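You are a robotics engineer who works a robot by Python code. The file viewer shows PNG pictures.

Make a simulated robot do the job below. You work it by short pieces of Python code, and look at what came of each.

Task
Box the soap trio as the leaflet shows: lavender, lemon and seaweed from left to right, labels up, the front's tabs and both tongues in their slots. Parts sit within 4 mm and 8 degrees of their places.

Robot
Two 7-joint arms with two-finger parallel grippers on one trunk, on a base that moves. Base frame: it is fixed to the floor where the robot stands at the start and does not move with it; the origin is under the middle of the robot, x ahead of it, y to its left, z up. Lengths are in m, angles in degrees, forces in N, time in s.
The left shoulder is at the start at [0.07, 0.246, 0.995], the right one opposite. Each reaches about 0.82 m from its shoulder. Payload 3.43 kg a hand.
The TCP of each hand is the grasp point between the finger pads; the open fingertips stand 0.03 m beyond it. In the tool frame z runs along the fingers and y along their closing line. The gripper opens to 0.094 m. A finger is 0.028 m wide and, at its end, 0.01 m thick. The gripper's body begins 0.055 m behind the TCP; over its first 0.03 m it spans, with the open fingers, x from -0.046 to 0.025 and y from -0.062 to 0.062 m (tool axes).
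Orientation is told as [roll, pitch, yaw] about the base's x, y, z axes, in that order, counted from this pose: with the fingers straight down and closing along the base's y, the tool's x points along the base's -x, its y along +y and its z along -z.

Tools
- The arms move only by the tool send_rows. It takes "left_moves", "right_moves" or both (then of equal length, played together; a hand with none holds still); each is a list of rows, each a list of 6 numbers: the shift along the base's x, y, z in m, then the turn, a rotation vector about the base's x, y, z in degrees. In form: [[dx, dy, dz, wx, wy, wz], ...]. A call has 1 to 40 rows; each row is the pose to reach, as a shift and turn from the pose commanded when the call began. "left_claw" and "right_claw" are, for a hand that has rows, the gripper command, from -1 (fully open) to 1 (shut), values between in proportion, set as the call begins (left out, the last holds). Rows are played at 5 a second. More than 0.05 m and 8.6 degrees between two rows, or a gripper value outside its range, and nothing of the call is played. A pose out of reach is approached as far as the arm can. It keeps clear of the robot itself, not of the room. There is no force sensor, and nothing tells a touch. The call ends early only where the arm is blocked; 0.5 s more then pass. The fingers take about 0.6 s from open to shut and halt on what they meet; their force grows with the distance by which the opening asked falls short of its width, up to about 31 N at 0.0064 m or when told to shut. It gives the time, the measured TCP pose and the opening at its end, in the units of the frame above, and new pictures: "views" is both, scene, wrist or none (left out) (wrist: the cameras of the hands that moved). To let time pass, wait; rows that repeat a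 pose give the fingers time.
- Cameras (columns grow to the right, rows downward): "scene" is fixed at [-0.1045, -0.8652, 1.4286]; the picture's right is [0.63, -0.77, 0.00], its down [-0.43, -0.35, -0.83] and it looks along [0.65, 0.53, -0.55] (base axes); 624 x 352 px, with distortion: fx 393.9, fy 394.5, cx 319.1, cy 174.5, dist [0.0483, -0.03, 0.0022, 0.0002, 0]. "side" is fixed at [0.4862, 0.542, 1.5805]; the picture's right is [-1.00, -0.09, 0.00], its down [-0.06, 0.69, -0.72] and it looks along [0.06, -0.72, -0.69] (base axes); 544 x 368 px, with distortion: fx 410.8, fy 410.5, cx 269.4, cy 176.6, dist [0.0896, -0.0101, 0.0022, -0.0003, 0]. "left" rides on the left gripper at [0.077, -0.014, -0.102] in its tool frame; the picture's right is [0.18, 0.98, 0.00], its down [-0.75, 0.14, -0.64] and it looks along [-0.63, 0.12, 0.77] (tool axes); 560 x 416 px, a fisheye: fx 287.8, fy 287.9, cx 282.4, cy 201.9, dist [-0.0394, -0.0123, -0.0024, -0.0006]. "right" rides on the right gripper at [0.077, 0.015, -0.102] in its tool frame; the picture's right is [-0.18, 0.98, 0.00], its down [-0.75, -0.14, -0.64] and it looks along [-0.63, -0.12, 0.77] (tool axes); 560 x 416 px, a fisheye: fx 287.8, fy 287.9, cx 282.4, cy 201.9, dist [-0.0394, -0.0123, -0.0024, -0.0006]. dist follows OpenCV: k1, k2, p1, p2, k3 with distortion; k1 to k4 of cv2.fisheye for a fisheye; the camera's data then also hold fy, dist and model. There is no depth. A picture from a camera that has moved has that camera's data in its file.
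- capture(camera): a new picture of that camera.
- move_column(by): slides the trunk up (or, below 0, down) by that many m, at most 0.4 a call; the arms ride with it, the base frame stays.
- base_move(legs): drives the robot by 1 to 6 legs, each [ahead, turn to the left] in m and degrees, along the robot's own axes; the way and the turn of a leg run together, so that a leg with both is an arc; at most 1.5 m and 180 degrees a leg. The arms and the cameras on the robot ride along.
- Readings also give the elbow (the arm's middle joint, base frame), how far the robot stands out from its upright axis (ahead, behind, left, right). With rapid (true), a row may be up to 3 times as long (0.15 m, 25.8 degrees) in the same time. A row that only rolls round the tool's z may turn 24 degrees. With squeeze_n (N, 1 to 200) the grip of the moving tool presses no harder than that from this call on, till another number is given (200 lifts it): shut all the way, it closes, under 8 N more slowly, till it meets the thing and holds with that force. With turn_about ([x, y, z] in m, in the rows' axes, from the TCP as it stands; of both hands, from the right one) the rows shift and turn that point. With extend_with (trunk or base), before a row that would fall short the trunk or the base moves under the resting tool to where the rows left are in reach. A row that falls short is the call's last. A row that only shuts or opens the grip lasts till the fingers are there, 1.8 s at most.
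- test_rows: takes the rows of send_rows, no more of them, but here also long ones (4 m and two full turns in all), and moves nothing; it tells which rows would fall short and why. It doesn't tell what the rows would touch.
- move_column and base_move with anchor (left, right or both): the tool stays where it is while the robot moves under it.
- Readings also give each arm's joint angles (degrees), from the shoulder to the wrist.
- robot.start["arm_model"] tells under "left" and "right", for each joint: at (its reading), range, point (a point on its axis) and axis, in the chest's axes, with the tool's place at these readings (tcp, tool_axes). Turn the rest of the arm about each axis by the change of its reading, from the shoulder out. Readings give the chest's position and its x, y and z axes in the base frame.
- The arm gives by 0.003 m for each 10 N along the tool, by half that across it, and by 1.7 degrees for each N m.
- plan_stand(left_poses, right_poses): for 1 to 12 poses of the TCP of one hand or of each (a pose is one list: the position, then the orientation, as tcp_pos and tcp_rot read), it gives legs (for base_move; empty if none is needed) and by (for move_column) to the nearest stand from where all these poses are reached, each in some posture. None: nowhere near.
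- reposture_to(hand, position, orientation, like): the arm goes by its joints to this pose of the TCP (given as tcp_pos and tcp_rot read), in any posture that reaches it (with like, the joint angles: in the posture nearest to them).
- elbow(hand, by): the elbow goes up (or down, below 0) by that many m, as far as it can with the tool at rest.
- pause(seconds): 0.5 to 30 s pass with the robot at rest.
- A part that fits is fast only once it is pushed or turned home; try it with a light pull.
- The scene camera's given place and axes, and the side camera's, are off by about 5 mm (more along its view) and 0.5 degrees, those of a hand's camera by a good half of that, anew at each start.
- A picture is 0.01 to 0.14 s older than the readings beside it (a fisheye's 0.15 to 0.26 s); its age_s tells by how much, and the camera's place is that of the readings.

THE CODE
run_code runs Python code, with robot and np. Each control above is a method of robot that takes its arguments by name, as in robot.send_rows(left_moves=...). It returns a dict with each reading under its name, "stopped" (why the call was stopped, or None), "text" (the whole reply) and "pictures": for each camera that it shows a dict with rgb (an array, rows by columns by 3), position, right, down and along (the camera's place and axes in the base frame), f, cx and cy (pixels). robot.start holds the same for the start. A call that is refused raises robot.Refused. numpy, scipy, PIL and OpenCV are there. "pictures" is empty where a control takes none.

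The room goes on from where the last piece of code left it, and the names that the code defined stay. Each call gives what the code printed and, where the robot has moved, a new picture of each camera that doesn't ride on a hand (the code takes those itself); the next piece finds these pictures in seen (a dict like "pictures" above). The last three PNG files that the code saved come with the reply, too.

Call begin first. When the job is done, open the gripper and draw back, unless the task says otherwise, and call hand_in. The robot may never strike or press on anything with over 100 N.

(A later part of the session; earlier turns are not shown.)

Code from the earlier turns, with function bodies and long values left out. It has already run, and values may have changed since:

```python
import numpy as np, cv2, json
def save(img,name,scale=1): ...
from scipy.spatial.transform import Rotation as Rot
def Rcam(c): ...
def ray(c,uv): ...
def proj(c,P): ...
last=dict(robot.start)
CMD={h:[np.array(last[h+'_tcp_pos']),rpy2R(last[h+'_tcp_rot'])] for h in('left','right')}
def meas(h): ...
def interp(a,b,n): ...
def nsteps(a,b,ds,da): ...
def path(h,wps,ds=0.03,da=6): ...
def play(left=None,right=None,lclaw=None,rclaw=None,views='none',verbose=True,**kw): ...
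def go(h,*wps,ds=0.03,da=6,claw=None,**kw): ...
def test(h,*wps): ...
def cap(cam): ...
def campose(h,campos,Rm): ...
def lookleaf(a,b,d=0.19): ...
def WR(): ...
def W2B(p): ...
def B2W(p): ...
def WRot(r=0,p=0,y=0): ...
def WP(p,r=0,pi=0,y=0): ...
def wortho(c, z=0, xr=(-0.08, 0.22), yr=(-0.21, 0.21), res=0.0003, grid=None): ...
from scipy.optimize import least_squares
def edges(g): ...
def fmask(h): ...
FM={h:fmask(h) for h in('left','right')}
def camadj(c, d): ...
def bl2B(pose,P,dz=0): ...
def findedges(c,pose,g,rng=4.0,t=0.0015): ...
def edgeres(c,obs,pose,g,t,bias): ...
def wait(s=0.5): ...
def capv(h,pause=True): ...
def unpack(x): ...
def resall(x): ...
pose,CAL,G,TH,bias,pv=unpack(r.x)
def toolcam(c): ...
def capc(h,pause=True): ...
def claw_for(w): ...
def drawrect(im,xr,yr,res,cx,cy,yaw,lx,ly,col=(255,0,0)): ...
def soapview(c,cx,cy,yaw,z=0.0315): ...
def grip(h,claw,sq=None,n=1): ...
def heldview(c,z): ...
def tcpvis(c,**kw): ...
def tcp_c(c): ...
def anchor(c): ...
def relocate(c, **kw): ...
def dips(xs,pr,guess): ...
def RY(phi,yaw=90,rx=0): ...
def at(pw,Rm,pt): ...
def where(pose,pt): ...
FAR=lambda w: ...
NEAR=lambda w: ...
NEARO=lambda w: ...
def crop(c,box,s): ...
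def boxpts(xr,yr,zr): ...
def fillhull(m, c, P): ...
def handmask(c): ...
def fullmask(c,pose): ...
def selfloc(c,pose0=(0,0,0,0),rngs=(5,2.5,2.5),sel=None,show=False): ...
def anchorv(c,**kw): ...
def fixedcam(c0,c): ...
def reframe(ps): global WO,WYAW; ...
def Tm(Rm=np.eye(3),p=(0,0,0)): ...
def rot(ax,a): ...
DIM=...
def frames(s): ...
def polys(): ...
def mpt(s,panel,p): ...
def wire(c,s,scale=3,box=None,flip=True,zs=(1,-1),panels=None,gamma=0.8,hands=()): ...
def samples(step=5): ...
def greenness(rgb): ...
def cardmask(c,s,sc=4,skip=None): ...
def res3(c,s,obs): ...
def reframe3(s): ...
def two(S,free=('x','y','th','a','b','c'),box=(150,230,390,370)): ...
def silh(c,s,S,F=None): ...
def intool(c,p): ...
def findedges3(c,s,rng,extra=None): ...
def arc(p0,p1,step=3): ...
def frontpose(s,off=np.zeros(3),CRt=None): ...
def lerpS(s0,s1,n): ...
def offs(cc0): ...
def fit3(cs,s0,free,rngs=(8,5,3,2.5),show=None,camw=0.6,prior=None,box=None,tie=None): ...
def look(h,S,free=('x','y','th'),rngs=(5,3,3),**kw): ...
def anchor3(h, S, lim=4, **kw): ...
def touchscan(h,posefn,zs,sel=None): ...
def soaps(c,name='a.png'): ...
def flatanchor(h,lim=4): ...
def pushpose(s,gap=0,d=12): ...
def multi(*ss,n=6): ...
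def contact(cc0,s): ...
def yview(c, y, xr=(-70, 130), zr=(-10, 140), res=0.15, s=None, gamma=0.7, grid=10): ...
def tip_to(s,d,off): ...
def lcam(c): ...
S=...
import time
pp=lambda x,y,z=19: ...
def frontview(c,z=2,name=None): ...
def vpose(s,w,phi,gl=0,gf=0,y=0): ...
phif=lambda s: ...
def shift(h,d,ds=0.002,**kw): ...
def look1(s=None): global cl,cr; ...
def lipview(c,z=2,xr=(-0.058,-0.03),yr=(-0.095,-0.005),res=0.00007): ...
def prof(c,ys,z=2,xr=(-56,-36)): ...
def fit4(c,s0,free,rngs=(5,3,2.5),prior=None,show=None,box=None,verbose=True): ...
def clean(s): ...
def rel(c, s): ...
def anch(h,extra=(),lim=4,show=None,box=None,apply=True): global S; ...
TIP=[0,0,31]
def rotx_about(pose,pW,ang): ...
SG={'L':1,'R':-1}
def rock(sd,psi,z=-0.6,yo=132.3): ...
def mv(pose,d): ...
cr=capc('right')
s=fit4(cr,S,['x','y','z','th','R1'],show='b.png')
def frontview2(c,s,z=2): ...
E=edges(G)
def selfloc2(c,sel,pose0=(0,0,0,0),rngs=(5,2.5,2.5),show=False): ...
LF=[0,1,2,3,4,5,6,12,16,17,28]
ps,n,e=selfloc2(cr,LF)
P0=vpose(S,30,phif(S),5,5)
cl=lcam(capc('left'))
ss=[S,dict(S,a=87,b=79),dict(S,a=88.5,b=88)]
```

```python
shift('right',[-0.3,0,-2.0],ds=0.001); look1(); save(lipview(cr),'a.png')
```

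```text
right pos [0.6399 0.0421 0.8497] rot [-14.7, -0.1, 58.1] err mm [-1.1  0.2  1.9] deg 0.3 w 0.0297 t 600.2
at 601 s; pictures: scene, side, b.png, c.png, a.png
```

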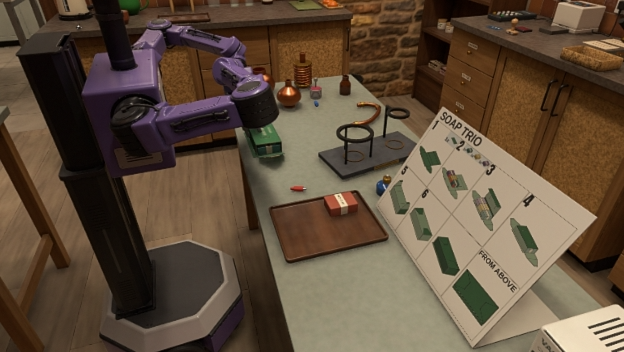

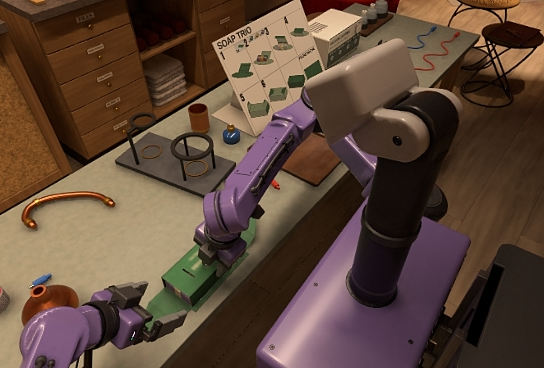

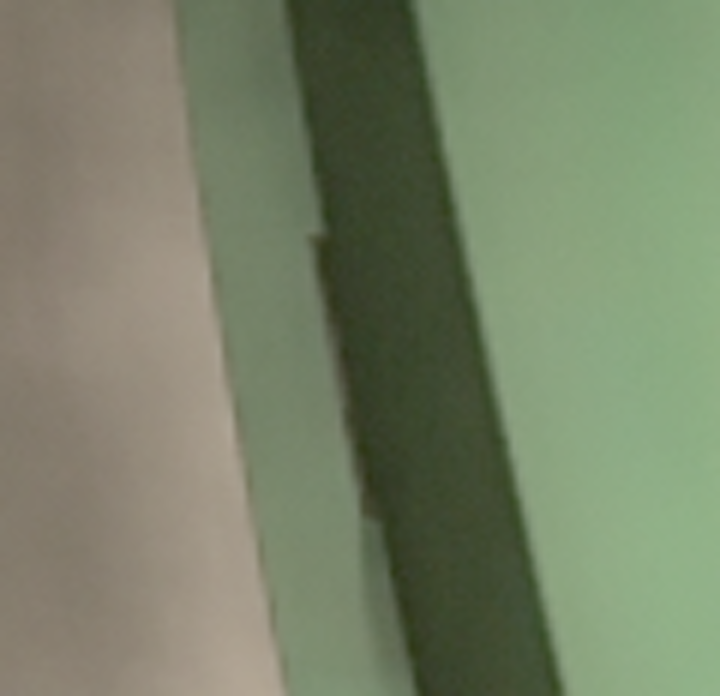

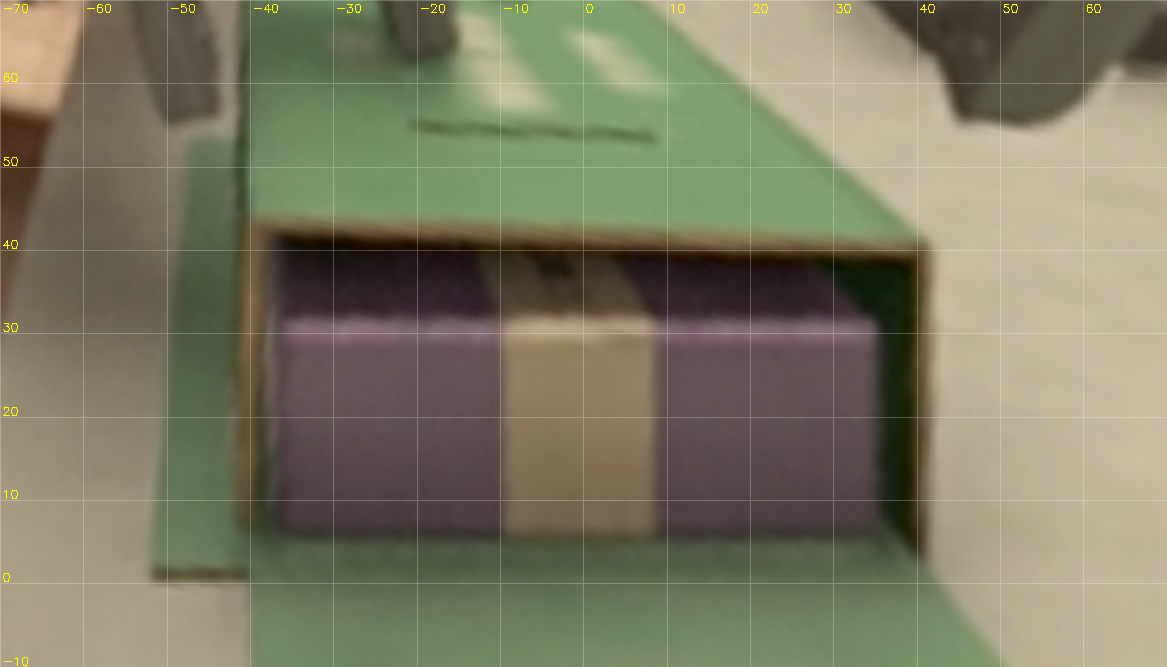

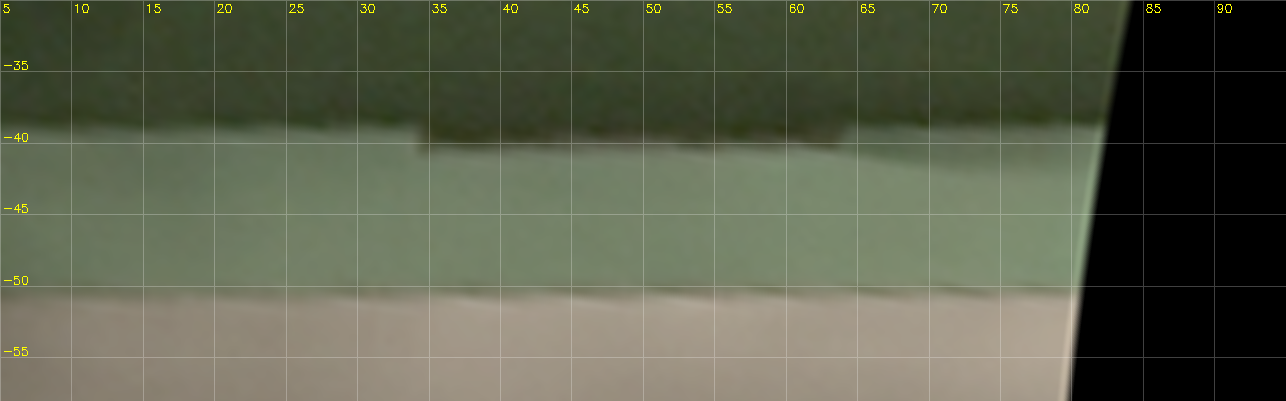

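```python
shift('right',[-0.9,0,-0.8],ds=0.0006); shift('right',[-0.2,0,-1.5],ds=0.0008); shift('right',[0.2,0,-3.0],ds=0.0008)
look1(); i1=yview(cl,86.74,(-70,70),(-10,60),0.12); l1=lipview(cr)
shift('right',[0,0,8],ds=0.0015); shift('right',[-5,0,20],ds=0.006); wait(3)
cl=lcam(capc('left')); i2=yview(cl,86.74,(-70,70),(-10,60),0.12); cr=capc('right')
save(np.vstack([i1,i2]),'c.png'); save(np.vstack([l1,lipview(cr)]),'a.png')
```

```text
right pos [0.6392 0.0406 0.8471] rot [-14.8, -0.1, 58.1] err mm [-1.1 -1.8  0.1] deg 0.3 w 0.0297 t 602.4
right pos [0.6385 0.0412 0.8465] rot [-14.8, -0.1, 58.1] err mm [-1.6 -1.3  1. ] deg 0.3 w 0.0297 t 603.0
right pos [0.638  0.0422 0.8463] rot [-15.2, -0.1, 58.1] err mm [-2.3 -0.2  3.8] deg 0.3 w 0.0303 t 604.1
right pos [0.6386 0.0399 0.8493] rot [-14.8, -0.1, 58.1] err mm [-1.7 -2.5 -1.2] deg 0.3 w 0.0299 t 606.6
right pos [0.6344 0.0444 0.8705] rot [-14.8, -0.1, 58.3] err mm [-1.6 -0.6  0. ] deg 0.2 w 0.0299 t 607.8
at 612 s; pictures: scene, side, b.png, c.png, a.png
```

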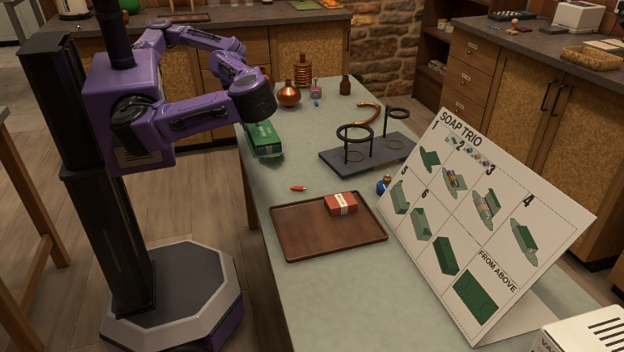

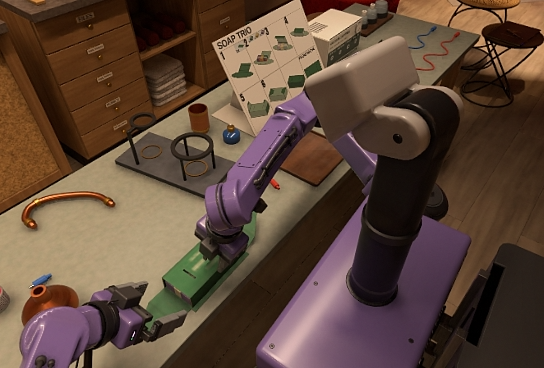

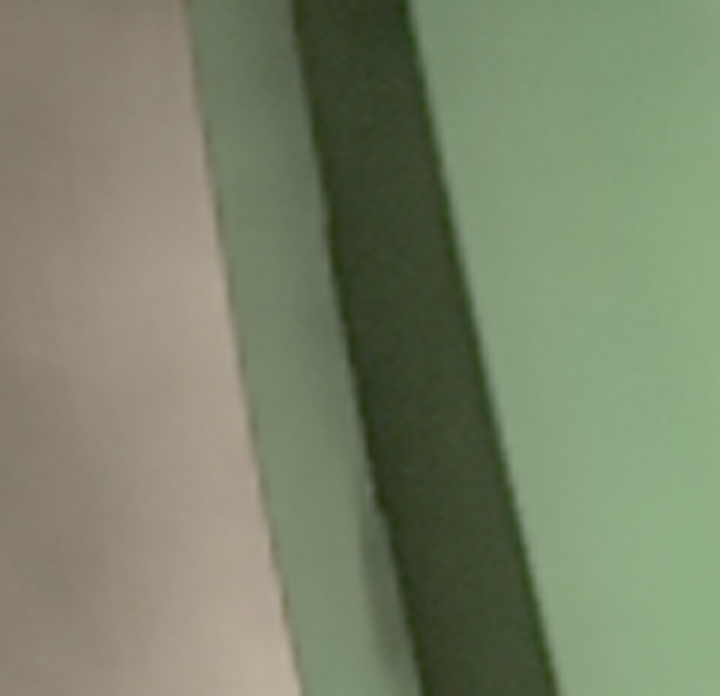

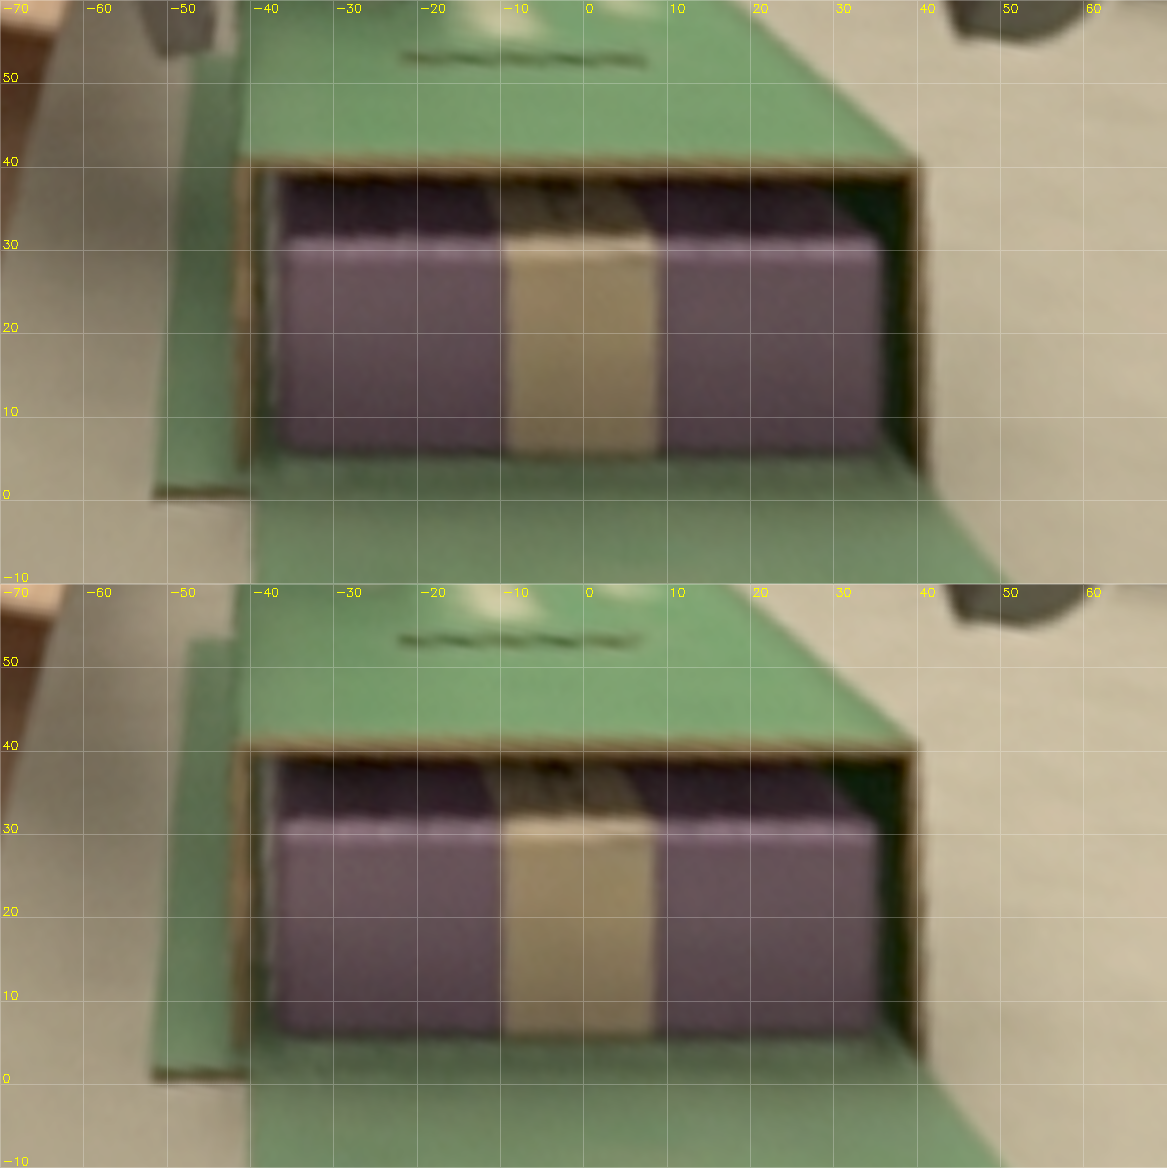

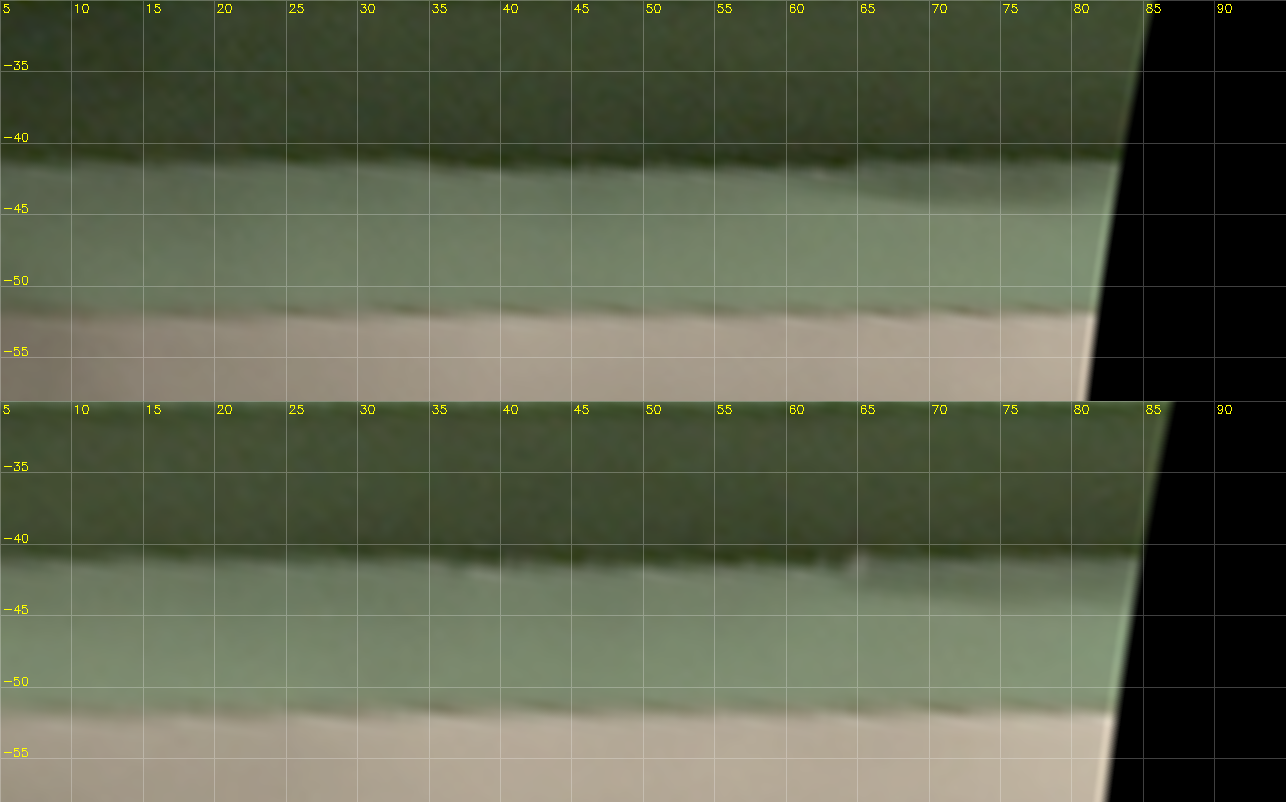

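```python
t0=time.time(); wait(30); wait(30); print(time.time()-t0)
cl=lcam(capc('left')); i3=yview(cl,86.74,(-70,70),(-10,60),0.12)
save(np.vstack([i2,i3]),'c.png')
```

```text
34.14117693901062
at 672 s; pictures: scene, side, c.png
```

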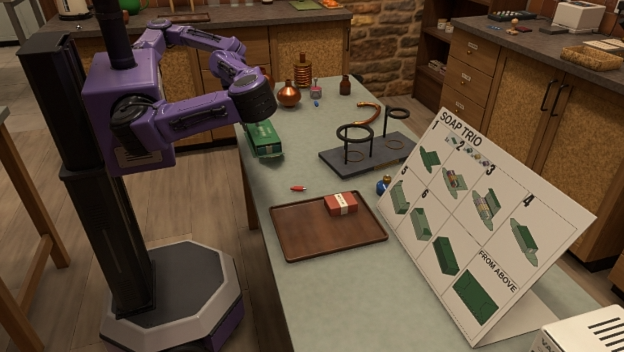

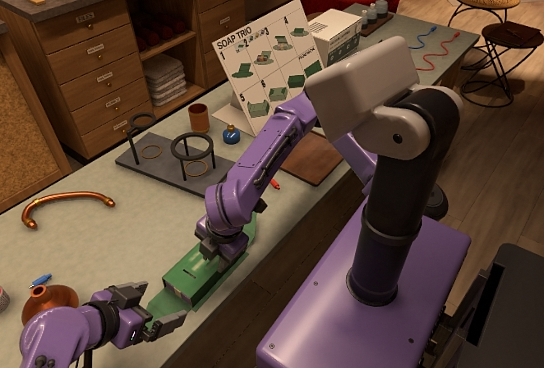

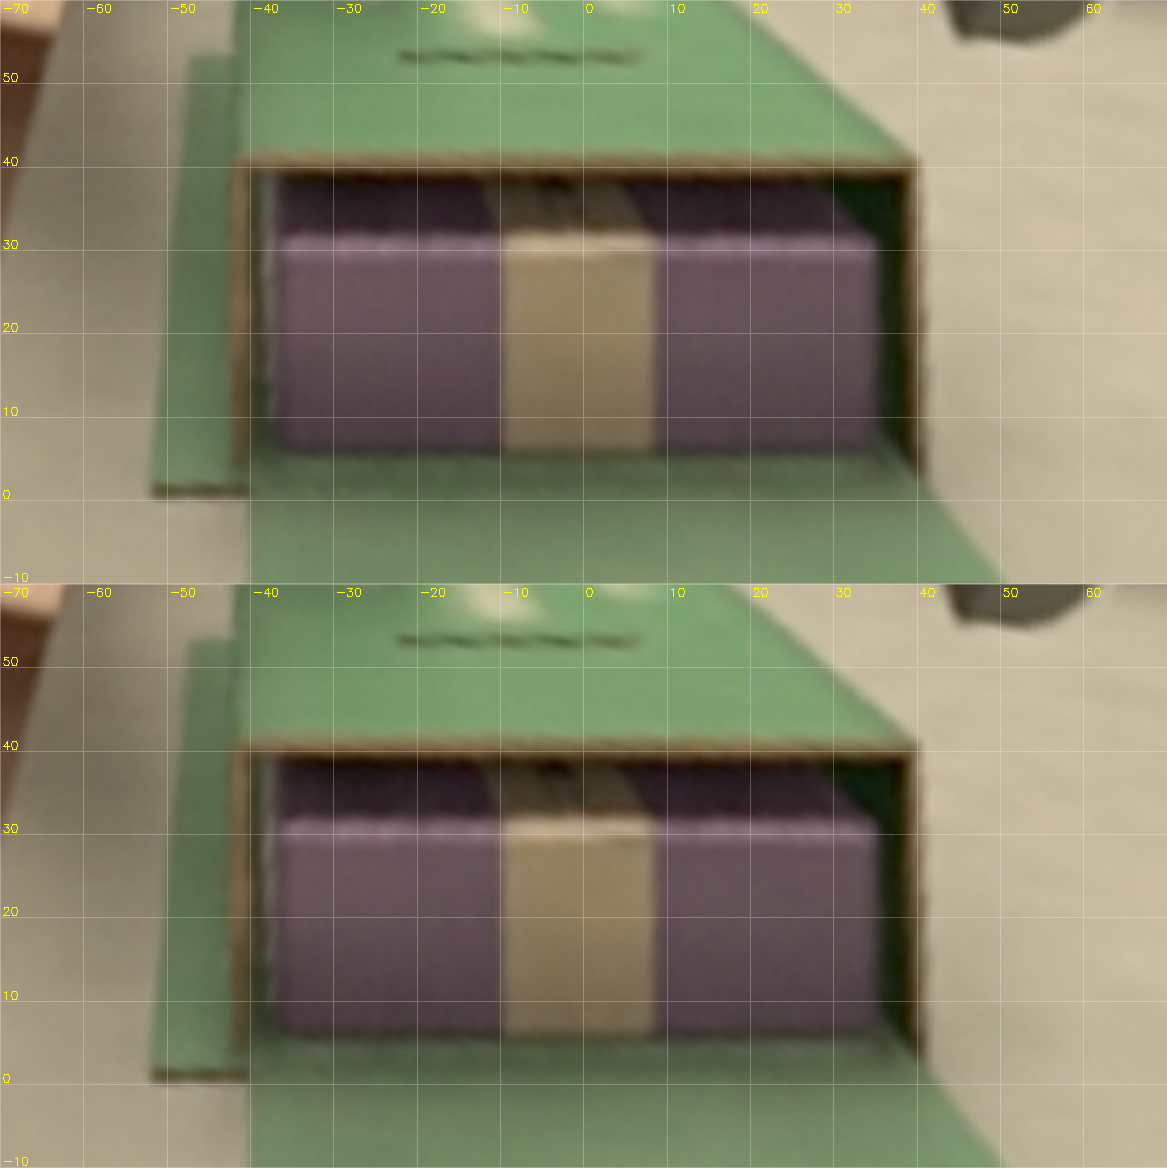

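```python
ct=toolcam(cr)
def unflip(u,v,sc,box=(0,0)): return np.array([559-((u+0.5)/sc-0.5+box[0]),415-((v+0.5)/sc-0.5+box[1])])
for u,v in[(243,368),(882,295),(192,258),(912,195)]:
    d=ray(ct,unflip(u,v,2)[None])[0]; o=ct['position']*1e3
    print((u,v),'z=-55',(o+d*(-55-o[2])/d[2]).round(1),'x=25',(o+d*(25-o[0])/d[0]).round(1))
S.update(a=91,b=89,c=90,x=0,y=0,z=0,th=0,R1=26)
def RT(sd,th): return RY(0,yaw=0,rx=-SG[sd]*(90-th))
def tong(sd,s,th,g,off=0):
    # fingertips' centre at g from the tongue's crease along direction th (0 = outward, 90 = up)
    p=mpt(s,sd+'3',[0,0,0]); sg=SG[sd]; d=np.array([0,sg*np.cos(np.radians(th)),np.sin(np.radians(th))]); n=np.array([0,-sg*np.sin(np.radians(th)),np.cos(np.radians(th))])
    return at(p+g*d+off*n,RT(sd,th),TIP)
A0=at([0,-120,150],RT('R',80),TIP)
test('right',mv(CMD['right'],[0,0,80]),A0,tong('R',S,45,70),tong('R',S,30,25),tong('R',S,30,6),tong('R',dict(S,R1=18),90,6),tong('R',dict(S,R1=10),135,6))
```

```text
(243, 368) z=-55 [ 23.   47.5 -55. ] x=25 [ 25.   46.4 -56.6]
(882, 295) z=-55 [ 23.2 -47.6 -55. ] x=25 [ 25.  -45.6 -56.5]
(192, 258) z=-55 [-12.5  67.9 -55. ] x=25 [ 25.   46.8 -74. ]
(912, 195) z=-55 [-15.1 -89.4 -55. ] x=25 [ 25.  -44.1 -74.8]
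every row is in reach
at 672 s; pictures: scene, side
```

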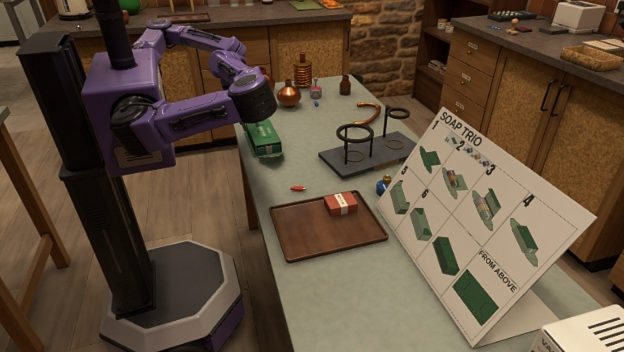

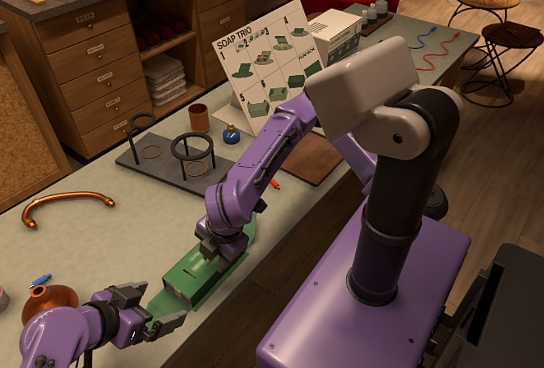

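```python
go('right',mv(CMD['right'],[0,0,70]),claw=claw_for(0.020))
go('right',A0,tong('R',S,45,70),ds=0.03,da=6)
go('right',tong('R',S,30,20),ds=0.012,da=4)
print(B2W(last['right_elbow'])*1e3,last['right_joint angles'])
cr=capc('right'); s=fit4(cr,S,['x','y','z','th','R1','R2'],show='a.png'); print(rel(cr,s)-B2W(CMD['right'][0])*1e3)
```

```text
right pos [0.6356 0.0456 0.9404] rot [-14.7, 0.0, 58.2] err mm [-0.4  0.6 -0.1] deg 0.3 w 0.02 t 673.4
right pos [ 0.5459 -0.1781  0.8892] rot [45.1, -0.5, -31.7] err mm [-1.6 -1.8  1.3] deg 0.5 w 0.02 t 678.3
right pos [ 0.5613 -0.1528  0.8423] rot [60.0, 0.3, -31.5] err mm [-0.5  0.3  0.3] deg 0.4 w 0.02 t 679.8
[-292.535  -527.6616  212.7872] [108.0, 89.0, 61.7, 120.5, -16.6, -67.2, 27.6]
{'x': (0.4, 0.1), 'y': (1.4, 0.3), 'z': (1.1, 0.1), 'th': (0.3, 0.1), 'R1': (26.7, 0.3), 'R2': (-1.0, 0.5)} n 165 med 0.20
[-1.1229 -0.9416 -0.056 ]
at 680 s; pictures: scene, side, a.png
```

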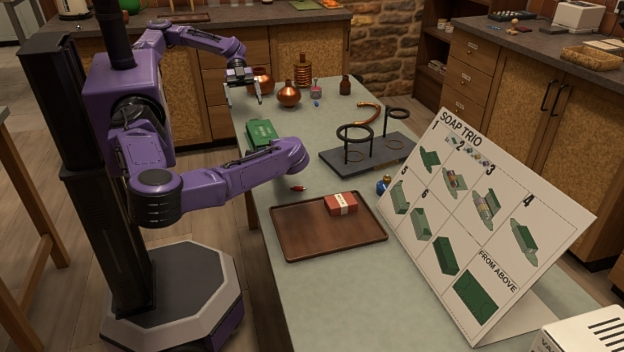

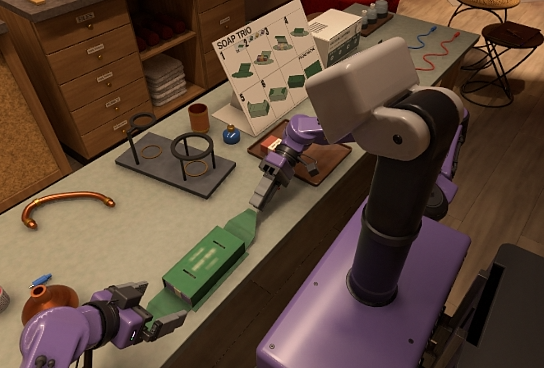

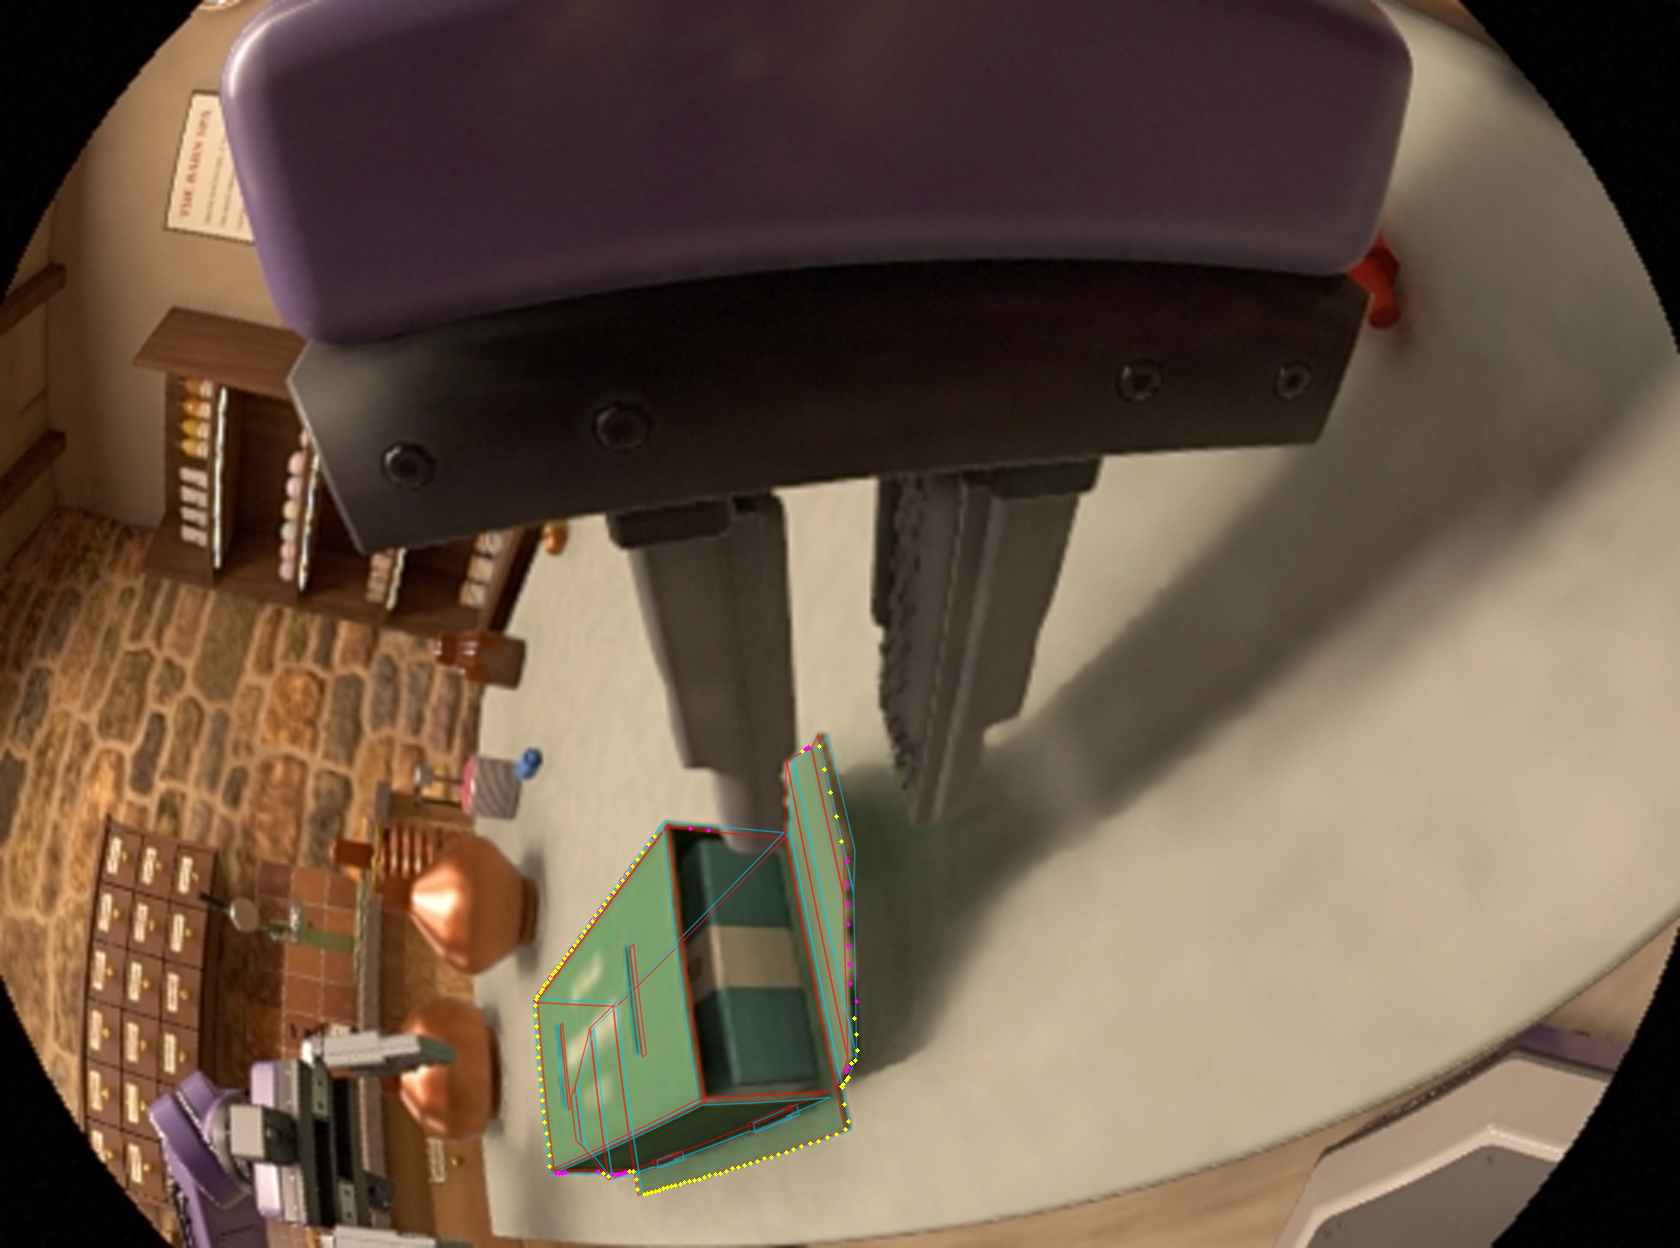

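```python
def tinfo(c,s,sd):
    for nm,p in(('crease',[0,0,0]),('tip',[DIM['tong'],0,0])): print(nm,'in tool',intool(c,mpt(s,sd+'3',p)).round(1))
cr,s=anch('right',extra=['R1','R2']); tinfo(cr,s,'R')
go('right',tong('R',S,30,12),tong('R',S,30,6.6),ds=0.003,claw=claw_for(0.014))
cr,s=anch('right',extra=['R1','R2'],show='a.png',box=(160,200,360,410)); tinfo(cr,s,'R')
save(crop(cr,(230,210,330,320),9),'b.png')
```

```text
{'x': (0.4, 0.1), 'y': (1.0, 0.3), 'z': (1.1, 0.1), 'th': (0.3, 0.1), 'R1': (26.8, 0.3), 'R2': (-1.0, 0.6)} n 162 med 0.20
anchor shift [-1.05 -0.61 -0.04] read-cmd [-0.5 -0.1  0.4]
crease in tool [-2.2  0.8 51.5]
tip in tool [-2.2  0.  41.1]
right pos [ 0.5672 -0.143   0.8355] rot [59.9, 0.3, -31.4] err mm [-0.8  0.1 -0.1] deg 0.5 w 0.0137 t 682.1
{'x': (0.3, 0.1), 'y': (0.3, 0.4), 'z': (-1.6, 0.1), 'th': (0.4, 0.1), 'R1': (26.9, 0.4), 'R2': (1.3, 0.7)} n 158 med 0.23
anchor shift [-1.27 -1.79  0.69] read-cmd [-0.8 -0.4 -0.1]
crease in tool [-2.6  2.2 39.4]
tip in tool [-2.6  1.9 28.9]
at 683 s; pictures: scene, side, a.png, b.png
```

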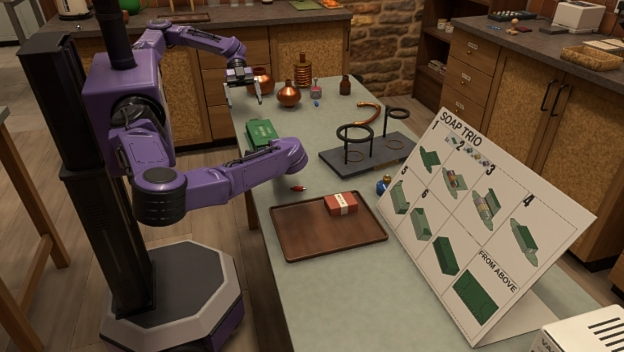

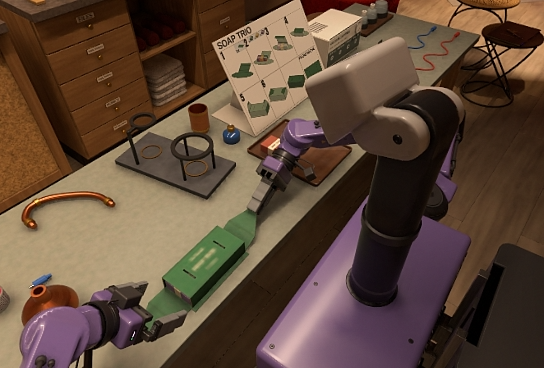

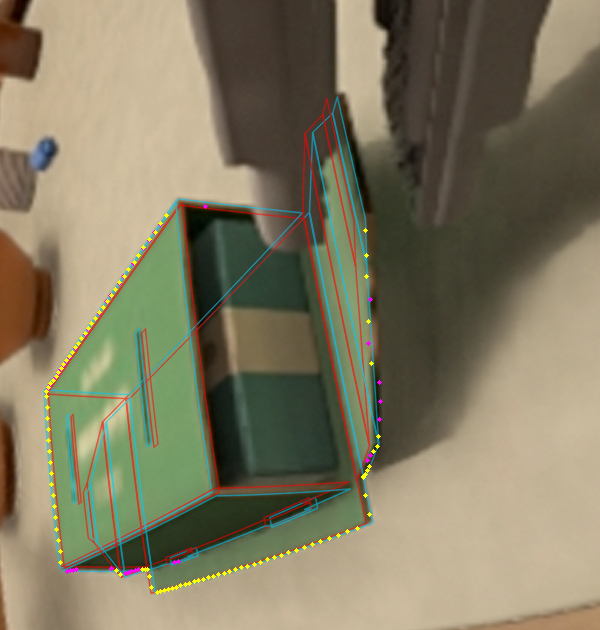

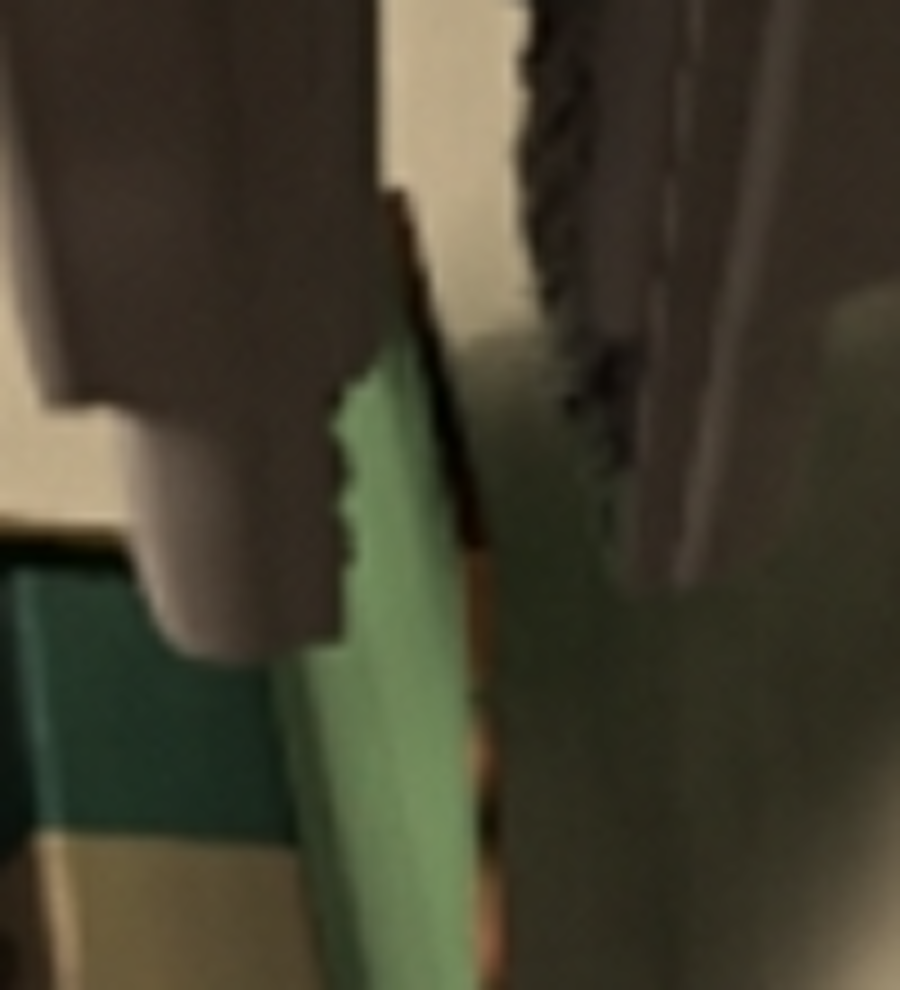

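```python
ct=toolcam(cr)
def tool_uv(ct,p,sc,box):
    u=proj(ct,np.array(p,float)/1e3); return (np.array([559-u[0]-box[0],415-u[1]-box[1]])+0.5)*sc-0.5
def corners(ct,far,near,sc,box,half=13.2):
    f=lambda q: np.r_[tool_uv(ct,[q[0]-half,q[1],q[2]],sc,box)-far,tool_uv(ct,[q[0]+half,q[1],q[2]],sc,box)-near]
    r=least_squares(f,[0,0,28]); return r.x.round(2),r.fun.round(1)
print(corners(ct,np.array([395,190]),np.array([479,550]),9,(230,210)))
w=cr['w']*500
for p in([14,w,31],[14,-w,31],[14,w,30],[14,-w,30],[13,w,31],[-14,-w,31],[14,w+6,31],[14,w+10,25]): print(p,tool_uv(ct,p,9,(230,210)).round(0))
print(intool(cr,mpt(s,'R3',[10.45,13.2,0])),tool_uv(ct,intool(cr,mpt(s,'R3',[10.45,13.2,0])),9,(230,210)),tool_uv(ct,intool(cr,mpt(s,'R3',[10.45,-13.2,0])),9,(230,210)))
```

```text
(array([-4.25, -0.27, 30.38]), array([ 0.5, -0.1, -0.5,  0.1]))
[14, 6.8500000000000005, 31] [373. 652.]
[14, -6.8500000000000005, 31] [608. 611.]
[14, 6.8500000000000005, 30] [372. 644.]
[14, -6.8500000000000005, 30] [610. 603.]
[13, 6.8500000000000005, 31] [369. 636.]
[-14, -6.8500000000000005, 31] [508. 223.]
[14, 12.850000000000001, 31] [268. 668.]
[14, 16.85, 25] [190. 632.]
[-15.7689   1.9054  28.9431] [365.9327 202.6462] [448.7067 569.4031]
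at 683 s; pictures: none, as the robot has not moved
```

```python
S.update(R1=26.7,R2=-1.0)
go('right',tong('R',S,30,6.4),ds=0.002)
cr,s=anch('right',extra=['R1']); tinfo(cr,s,'R'); S.update(R1=26.7)
i1=crop(cr,(230,210,330,320),6)
grip('right',1,25); cr=capc('right'); print(last['right_width']); i2=crop(cr,(230,210,330,320),6)
save(np.hstack([i1,i2]),'b.png')
```

```text
right pos [ 0.5697 -0.1433  0.8347] rot [59.9, 0.3, -31.4] err mm [ 1.6 -0.3 -0.7] deg 0.5 w 0.0137 t 683.2
{'x': (0.7, 0.1), 'y': (-0.4, 0.3), 'z': (-0.7, 0.1), 'th': (0.2, 0.1), 'R1': (28.0, 0.1)} n 156 med 0.17
anchor shift [ 0.31  0.15 -0.66] read-cmd [ 1.5  0.7 -0.7]
crease in tool [-0.4  2.4 36.8]
tip in tool [-0.4  1.8 26.4]
right pos [ 0.5702 -0.1425  0.8349] rot [59.9, 0.2, -31.4] err mm [1.8 0.5 0.1] deg 0.4 w 0.001 t 684.9
0.001
at 685 s; pictures: scene, side, b.png
```

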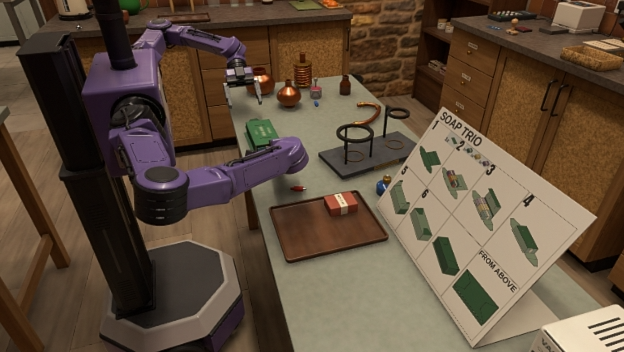

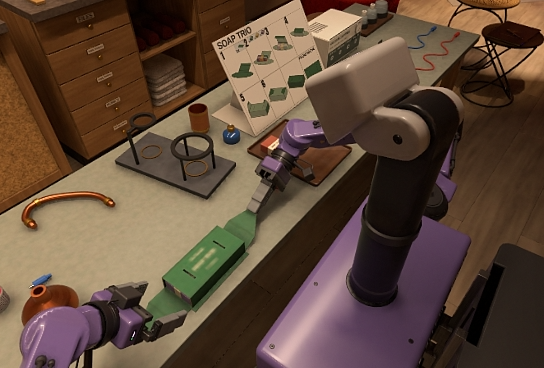

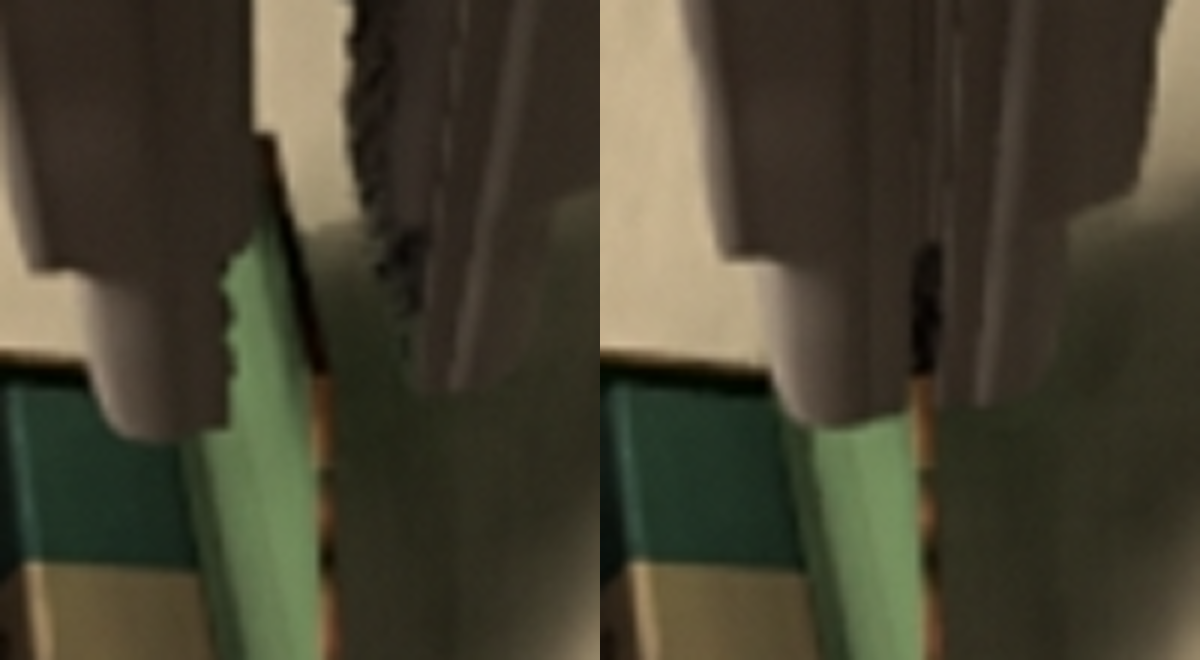

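```python
def foldpose(sd,P0,pc,dth,dbeta,dr=0):
    sg=SG[sd]; P=rotx_about(P0,pc,sg*dth); piv=np.array([pc[0],sg*88.88,1]); v=pc-piv
    v2=Rot.from_euler('x',sg*dbeta,degrees=True).apply(v); v2*=1+dr/np.linalg.norm(v2)
    return mv(P,v2-v)
PG=(CMD['right'][0].copy(),CMD['right'][1]); PC=where(PG,[0,0,36.8]); print(PC)
go('right',*[foldpose('R',PG,PC,60*f,-6*f) for f in np.linspace(0,1,16)[1:]],ds=0.01,da=5)
S.update(R1=21,R2=0,R3=68)
cr,s=anch('right',extra=['R1','R2'],apply=False,show='a.png',box=(100,170,360,410)); tinfo(cr,s,'R')
save(crop(cr,(230,230,330,330),8),'b.png'); print(last['right_width'])
```

```text
[   0.3121 -163.6327   37.2412]
right pos [ 0.5843 -0.1185  0.8448] rot [-0.1, 0.0, -32.0] err mm [ 0.9  0.3 -0.3] deg 0.3 w 0.001 t 689.7
{'x': (1.9, 0.1), 'y': (2.4, 0.1), 'z': (-0.9, 0.1), 'th': (-0.2, 0.1), 'R1': (19.3, 0.4), 'R2': (6.1, 0.8)} n 119 med 0.14
anchor shift [-1.25 -0.65  0.91] read-cmd [ 0.6  1.  -0.2]
crease in tool [-0.2  2.3 34.4]
tip in tool [-0.2  2.9 24. ]
0.0009
at 690 s; pictures: scene, side, a.png, b.png
```

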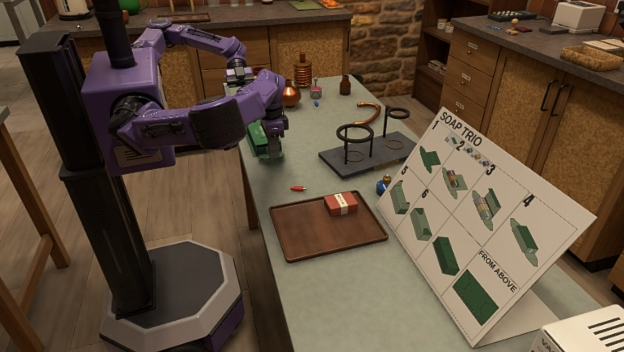

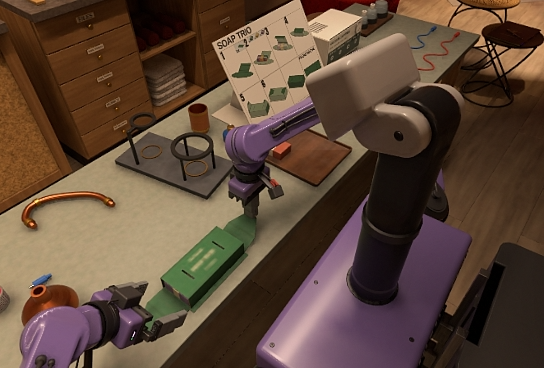

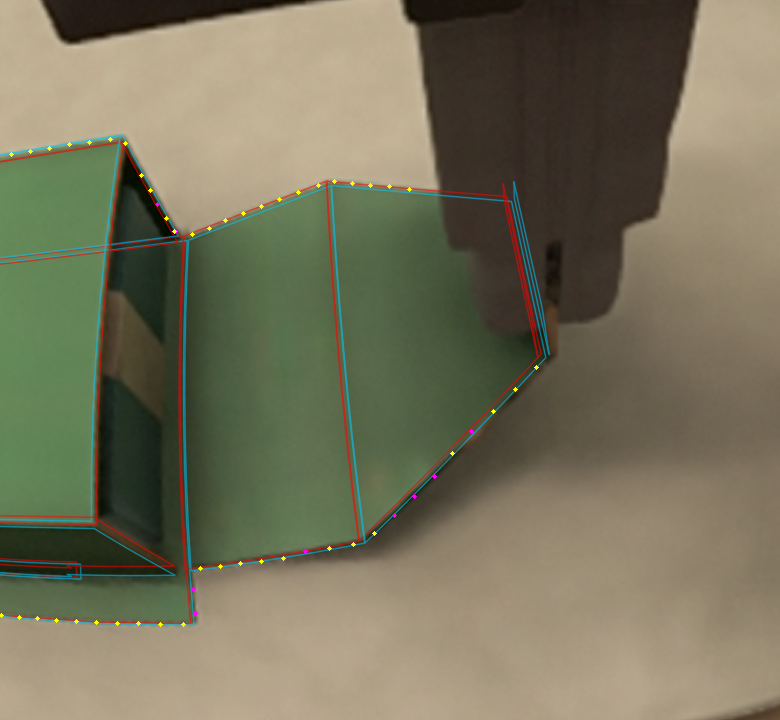

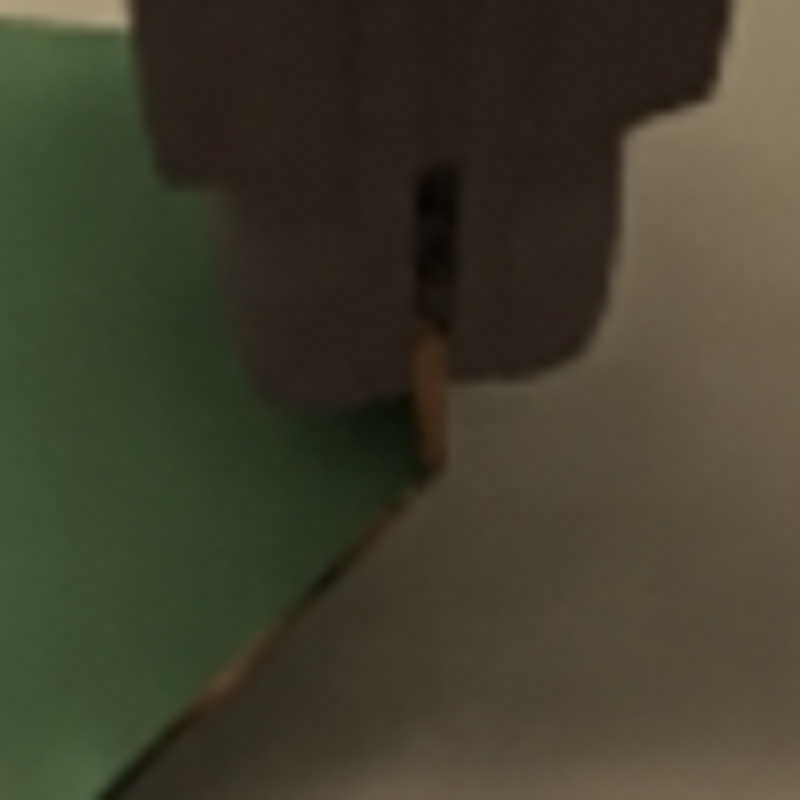

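```python
def solve_yz(uv,x,sc,box):
    r=least_squares(lambda q:tool_uv(ct,[x,q[0],q[1]],sc,box)-np.array(uv),[0,30]); return r.x.round(1)
for x0 in(-1.2,-0.2,0.8): print(x0,solve_yz((430,325),13.2+x0,8,(230,230)),solve_yz((432,468),17+x0,8,(230,230)))
for x in(12,13,14): print('finger',x,solve_yz((430,387),x,8,(230,230)),solve_yz((300,412),x,8,(230,230)),solve_yz((255,385),x,8,(230,230)))
s=fit4(cr,dict(S,R2=0),['x','y','z','th','R1'],prior={'R1':0.02}); tinfo(cr,s,'R')
```

```text
-1.2 [ 0.2 24.2] [ 0.5 37.2]
-0.2 [ 0.4 22.3] [ 0.8 35. ]
0.8 [ 0.7 20.4] [ 1.  32.8]
finger 12 [-0.  32.8] [ 8.6 33.3] [11.3 28.4]
finger 13 [ 0.2 30.8] [ 8.7 31.3] [11.4 26.5]
finger 14 [ 0.5 28.8] [ 8.8 29.2] [11.5 24.5]
{'x': (1.9, 0.1), 'y': (2.4, 0.1), 'z': (-0.9, 0.1), 'th': (-0.3, 0.1), 'R1': (19.9, 0.3)} n 120 med 0.20
crease in tool [-0.1  1.  37.7]
tip in tool [-0.1  0.6 27.3]
at 690 s; pictures: none, as the robot has not moved
```

```python
go('right',*[foldpose('R',PG,PC,60+30*f,-6-10*f) for f in np.linspace(0,1,9)[1:]],ds=0.01,da=5)
S.update(R1=10,R2=0,R3=110,x=1.5,y=2)
cr,s=anch('right',extra=['R1','R2'],apply=False,show='a.png',box=(60,130,360,410)); tinfo(cr,s,'R')
c2=dict(cr); c2['rgb']=(255*(cr['rgb']/255.)**0.6).astype(np.uint8)
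save(crop(c2,(230,230,330,330),8),'b.png'); print(last['right_width'])
```

```text
right pos [ 0.5921 -0.1051  0.8274] rot [-29.9, 0.0, -31.8] err mm [1.  1.2 1.2] deg 0.1 w 0.0009 t 692.5
{'x': (1.8, 0.2), 'y': (3.7, 0.1), 'z': (-0.9, 0.2), 'th': (-0.1, 0.1), 'R1': (11.1, 0.4), 'R2': (0.4, 1.0)} n 48 med 0.12
anchor shift [-0.99 -1.24  1.23] read-cmd [0.2 1.7 1.6]
crease in tool [-0.4  1.1 35.2]
tip in tool [-0.5  1.4 24.8]
0.0009
at 693 s; pictures: scene, side, a.png, b.png
```

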